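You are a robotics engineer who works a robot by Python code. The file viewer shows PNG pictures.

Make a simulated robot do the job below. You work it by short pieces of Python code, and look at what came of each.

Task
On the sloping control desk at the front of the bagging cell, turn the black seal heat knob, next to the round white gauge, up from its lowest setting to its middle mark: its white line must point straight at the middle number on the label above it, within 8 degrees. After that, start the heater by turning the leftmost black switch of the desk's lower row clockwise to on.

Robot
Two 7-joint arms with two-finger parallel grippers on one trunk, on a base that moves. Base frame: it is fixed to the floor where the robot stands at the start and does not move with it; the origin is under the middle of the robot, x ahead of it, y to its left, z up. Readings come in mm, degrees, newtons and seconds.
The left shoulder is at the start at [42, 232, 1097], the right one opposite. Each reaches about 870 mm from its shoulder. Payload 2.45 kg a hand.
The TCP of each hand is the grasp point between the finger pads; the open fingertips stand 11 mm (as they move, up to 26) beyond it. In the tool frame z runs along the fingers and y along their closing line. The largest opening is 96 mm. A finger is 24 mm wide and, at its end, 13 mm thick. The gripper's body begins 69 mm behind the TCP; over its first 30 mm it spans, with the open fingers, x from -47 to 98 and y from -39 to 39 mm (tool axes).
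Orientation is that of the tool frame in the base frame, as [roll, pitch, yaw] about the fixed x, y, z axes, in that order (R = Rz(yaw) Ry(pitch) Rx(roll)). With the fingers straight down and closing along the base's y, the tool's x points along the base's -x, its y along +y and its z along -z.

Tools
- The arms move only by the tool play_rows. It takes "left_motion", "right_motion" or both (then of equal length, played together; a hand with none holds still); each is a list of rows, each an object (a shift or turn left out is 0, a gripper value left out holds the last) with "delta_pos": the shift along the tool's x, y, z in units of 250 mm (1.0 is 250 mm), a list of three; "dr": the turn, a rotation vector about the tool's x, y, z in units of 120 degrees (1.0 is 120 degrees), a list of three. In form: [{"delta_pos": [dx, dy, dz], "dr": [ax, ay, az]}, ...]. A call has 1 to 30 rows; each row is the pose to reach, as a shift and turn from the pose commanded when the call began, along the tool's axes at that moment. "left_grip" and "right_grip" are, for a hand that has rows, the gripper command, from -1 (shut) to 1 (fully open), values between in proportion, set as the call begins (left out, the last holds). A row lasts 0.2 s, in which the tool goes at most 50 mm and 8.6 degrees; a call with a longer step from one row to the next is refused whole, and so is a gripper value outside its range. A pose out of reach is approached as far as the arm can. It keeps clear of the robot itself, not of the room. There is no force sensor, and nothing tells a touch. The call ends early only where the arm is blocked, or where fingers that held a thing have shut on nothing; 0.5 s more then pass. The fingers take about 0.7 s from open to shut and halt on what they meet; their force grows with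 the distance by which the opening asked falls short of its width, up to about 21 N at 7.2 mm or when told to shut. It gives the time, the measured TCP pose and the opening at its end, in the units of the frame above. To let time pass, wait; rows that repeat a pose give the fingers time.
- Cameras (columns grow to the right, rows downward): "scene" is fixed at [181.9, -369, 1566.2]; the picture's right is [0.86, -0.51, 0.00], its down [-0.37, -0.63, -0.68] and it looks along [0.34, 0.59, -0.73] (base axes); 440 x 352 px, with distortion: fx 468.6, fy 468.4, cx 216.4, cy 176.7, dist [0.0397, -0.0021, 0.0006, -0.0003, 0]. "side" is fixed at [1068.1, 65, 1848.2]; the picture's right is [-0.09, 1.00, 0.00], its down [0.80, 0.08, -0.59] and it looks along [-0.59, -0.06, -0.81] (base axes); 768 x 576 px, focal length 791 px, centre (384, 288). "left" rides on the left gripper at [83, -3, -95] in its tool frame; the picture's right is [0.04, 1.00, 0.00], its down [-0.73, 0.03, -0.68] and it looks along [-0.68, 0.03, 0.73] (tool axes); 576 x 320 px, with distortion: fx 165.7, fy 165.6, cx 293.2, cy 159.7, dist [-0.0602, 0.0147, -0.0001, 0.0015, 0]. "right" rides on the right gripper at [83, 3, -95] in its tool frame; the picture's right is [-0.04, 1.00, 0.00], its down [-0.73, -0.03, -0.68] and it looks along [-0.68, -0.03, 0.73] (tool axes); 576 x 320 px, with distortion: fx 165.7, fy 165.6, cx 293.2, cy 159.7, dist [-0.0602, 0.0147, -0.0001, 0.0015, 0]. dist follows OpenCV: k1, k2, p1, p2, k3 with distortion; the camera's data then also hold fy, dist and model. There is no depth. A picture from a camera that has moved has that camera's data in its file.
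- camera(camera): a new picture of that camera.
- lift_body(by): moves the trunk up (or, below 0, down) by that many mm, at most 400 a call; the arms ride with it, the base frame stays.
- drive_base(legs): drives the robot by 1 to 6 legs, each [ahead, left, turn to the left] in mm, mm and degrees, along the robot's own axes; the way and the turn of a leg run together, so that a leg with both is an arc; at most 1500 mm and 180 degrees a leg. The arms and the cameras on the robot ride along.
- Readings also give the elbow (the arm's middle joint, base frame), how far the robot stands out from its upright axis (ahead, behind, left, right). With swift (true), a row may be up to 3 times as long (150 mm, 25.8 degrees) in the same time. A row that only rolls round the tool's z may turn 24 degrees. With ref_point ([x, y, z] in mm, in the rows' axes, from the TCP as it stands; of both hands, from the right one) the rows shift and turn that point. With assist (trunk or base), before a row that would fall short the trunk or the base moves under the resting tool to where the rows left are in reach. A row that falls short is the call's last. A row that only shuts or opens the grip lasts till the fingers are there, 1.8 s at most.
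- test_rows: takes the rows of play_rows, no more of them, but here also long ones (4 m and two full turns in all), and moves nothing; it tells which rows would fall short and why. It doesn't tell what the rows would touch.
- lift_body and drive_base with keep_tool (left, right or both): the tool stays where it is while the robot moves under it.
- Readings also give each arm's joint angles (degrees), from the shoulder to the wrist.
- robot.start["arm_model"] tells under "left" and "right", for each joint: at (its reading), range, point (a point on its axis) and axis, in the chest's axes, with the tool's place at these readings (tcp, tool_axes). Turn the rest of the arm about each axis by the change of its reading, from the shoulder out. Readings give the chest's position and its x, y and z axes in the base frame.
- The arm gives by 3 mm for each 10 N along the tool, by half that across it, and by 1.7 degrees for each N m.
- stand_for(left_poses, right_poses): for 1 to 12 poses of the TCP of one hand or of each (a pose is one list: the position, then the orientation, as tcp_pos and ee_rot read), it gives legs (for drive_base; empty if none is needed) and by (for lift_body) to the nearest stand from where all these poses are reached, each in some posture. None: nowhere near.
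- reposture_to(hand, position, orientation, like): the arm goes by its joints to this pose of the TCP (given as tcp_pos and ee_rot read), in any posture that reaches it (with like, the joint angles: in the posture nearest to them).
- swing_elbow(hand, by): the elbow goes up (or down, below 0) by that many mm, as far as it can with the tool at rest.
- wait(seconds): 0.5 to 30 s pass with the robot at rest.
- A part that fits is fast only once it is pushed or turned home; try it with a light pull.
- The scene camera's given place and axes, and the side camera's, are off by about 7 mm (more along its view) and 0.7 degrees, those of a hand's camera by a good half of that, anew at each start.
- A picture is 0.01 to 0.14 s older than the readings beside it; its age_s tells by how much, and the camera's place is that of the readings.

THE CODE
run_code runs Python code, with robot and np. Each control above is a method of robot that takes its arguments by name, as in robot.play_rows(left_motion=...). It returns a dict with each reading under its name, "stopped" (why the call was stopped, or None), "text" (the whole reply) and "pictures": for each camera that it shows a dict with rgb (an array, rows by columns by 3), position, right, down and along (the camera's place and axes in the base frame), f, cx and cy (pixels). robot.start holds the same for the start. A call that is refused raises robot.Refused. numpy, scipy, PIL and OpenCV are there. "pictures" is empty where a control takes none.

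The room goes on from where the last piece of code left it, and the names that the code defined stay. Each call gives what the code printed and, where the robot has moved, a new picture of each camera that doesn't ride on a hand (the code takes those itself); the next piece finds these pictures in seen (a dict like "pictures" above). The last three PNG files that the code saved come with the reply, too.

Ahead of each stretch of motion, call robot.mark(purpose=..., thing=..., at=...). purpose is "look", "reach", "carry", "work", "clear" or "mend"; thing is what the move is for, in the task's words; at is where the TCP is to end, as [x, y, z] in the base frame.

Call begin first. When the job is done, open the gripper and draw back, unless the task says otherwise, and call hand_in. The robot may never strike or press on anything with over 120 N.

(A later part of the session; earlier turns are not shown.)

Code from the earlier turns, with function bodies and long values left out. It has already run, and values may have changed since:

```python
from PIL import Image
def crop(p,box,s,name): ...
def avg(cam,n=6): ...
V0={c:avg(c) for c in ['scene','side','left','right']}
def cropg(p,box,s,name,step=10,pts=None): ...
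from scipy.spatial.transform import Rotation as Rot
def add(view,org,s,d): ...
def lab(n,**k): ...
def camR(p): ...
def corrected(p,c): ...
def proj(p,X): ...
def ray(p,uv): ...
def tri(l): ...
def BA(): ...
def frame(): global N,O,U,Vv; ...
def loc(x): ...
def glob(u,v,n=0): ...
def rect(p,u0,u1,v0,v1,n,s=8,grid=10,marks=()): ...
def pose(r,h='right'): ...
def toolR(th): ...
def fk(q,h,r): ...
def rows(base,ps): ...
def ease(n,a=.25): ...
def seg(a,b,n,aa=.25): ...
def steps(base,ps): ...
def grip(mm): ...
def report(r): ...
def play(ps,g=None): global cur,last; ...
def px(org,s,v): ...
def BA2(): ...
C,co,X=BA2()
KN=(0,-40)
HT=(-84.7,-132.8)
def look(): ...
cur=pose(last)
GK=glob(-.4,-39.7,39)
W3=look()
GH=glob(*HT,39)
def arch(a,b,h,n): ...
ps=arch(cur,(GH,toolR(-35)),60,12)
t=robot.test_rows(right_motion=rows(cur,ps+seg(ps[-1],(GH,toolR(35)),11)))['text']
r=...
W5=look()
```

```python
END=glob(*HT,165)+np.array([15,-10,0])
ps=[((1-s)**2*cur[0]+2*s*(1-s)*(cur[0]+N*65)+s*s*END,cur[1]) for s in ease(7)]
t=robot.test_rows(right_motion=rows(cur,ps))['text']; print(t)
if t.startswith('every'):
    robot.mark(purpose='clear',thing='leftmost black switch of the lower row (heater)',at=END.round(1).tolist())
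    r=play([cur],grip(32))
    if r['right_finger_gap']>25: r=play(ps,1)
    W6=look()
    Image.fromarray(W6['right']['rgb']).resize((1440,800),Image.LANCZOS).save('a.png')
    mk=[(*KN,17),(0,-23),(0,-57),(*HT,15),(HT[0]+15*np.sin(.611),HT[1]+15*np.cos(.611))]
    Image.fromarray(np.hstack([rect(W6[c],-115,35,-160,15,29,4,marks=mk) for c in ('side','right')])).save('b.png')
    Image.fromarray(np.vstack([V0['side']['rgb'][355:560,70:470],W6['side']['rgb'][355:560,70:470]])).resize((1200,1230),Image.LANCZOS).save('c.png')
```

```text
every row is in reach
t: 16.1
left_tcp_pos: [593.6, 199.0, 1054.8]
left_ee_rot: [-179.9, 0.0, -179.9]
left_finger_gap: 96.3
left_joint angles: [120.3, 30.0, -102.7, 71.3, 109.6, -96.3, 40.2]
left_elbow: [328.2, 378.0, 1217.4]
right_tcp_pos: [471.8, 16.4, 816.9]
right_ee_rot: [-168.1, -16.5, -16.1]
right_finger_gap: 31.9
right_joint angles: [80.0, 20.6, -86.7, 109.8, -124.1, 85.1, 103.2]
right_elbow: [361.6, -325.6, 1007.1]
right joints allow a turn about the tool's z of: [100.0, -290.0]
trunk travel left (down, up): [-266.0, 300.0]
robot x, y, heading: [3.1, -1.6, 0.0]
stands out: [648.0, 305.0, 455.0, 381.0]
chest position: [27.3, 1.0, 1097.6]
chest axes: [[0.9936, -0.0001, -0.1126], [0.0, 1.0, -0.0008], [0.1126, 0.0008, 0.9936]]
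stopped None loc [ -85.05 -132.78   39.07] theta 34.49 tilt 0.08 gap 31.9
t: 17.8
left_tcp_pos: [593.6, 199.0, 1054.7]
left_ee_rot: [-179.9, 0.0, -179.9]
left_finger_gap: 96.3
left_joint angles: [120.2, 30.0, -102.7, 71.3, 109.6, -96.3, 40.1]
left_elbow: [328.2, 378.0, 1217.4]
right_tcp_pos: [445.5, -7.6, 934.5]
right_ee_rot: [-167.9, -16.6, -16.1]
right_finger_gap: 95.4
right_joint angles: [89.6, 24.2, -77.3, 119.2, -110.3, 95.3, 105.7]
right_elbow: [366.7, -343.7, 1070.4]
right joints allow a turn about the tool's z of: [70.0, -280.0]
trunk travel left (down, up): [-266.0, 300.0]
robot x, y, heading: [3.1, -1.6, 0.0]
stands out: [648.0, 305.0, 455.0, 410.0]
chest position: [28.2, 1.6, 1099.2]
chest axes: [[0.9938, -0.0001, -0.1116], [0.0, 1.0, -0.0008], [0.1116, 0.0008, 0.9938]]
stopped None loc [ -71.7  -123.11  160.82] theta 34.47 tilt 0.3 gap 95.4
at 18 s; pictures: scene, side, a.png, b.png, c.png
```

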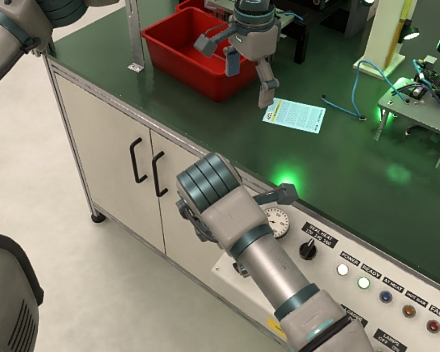

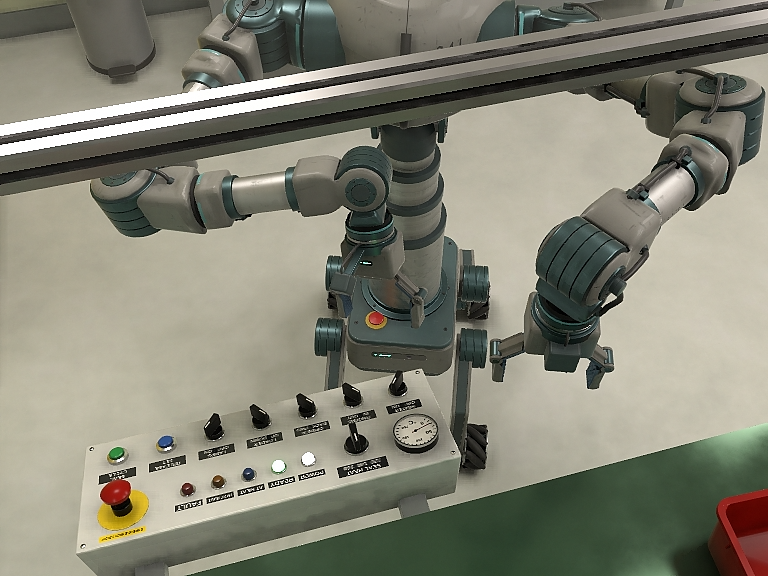

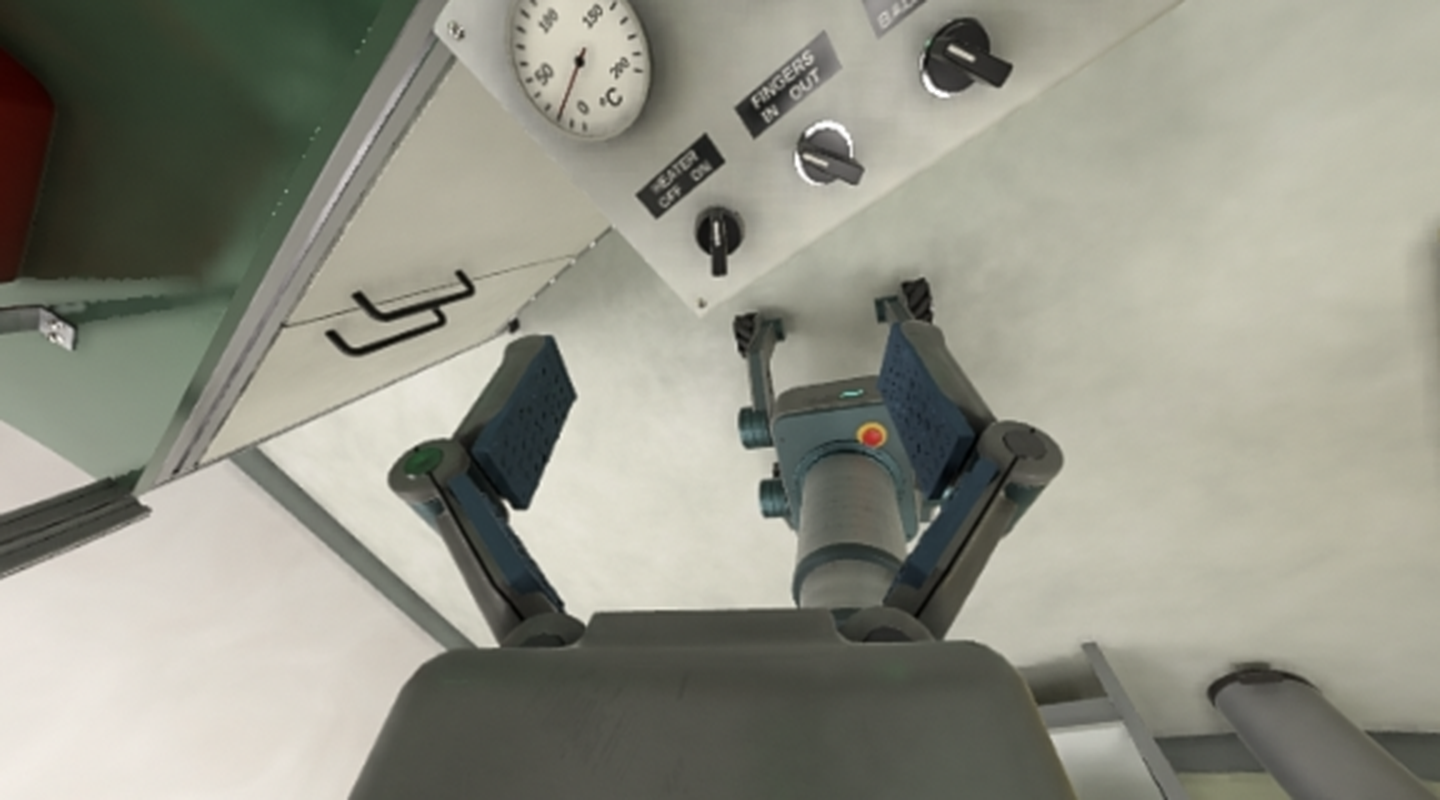

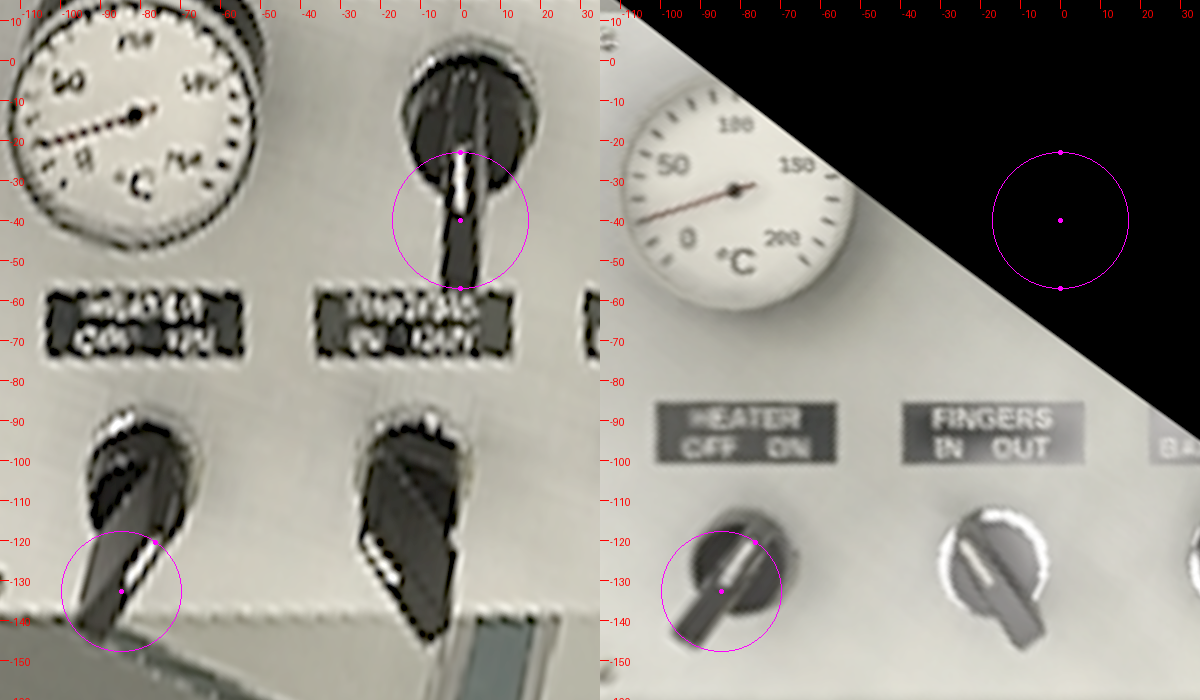

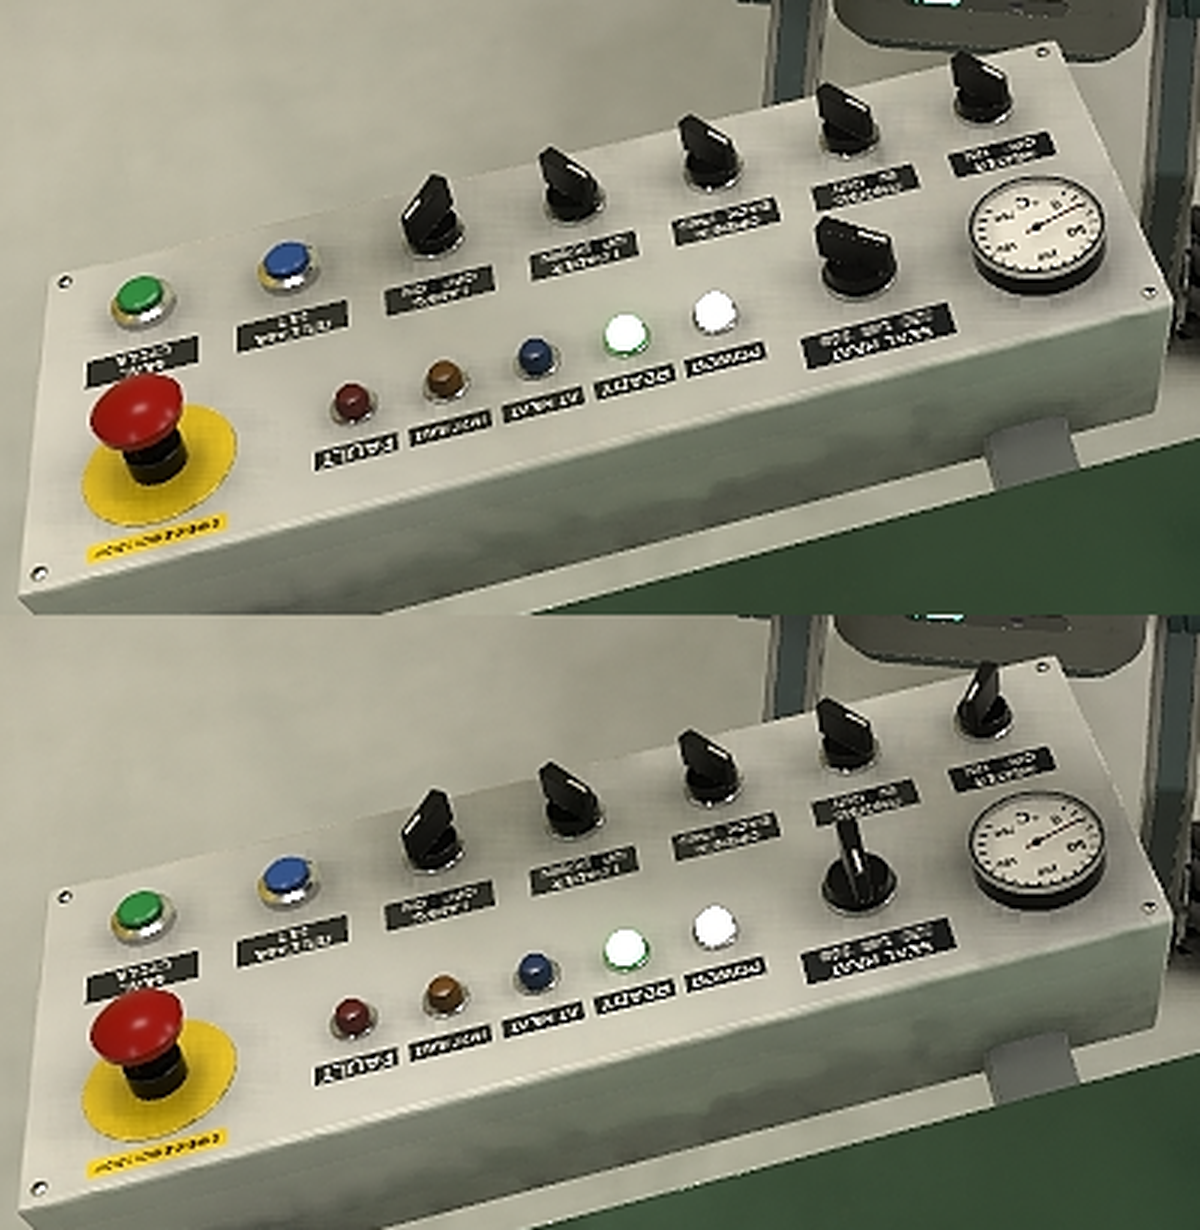

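Request:
hand_in()

```text
Handed in.
```

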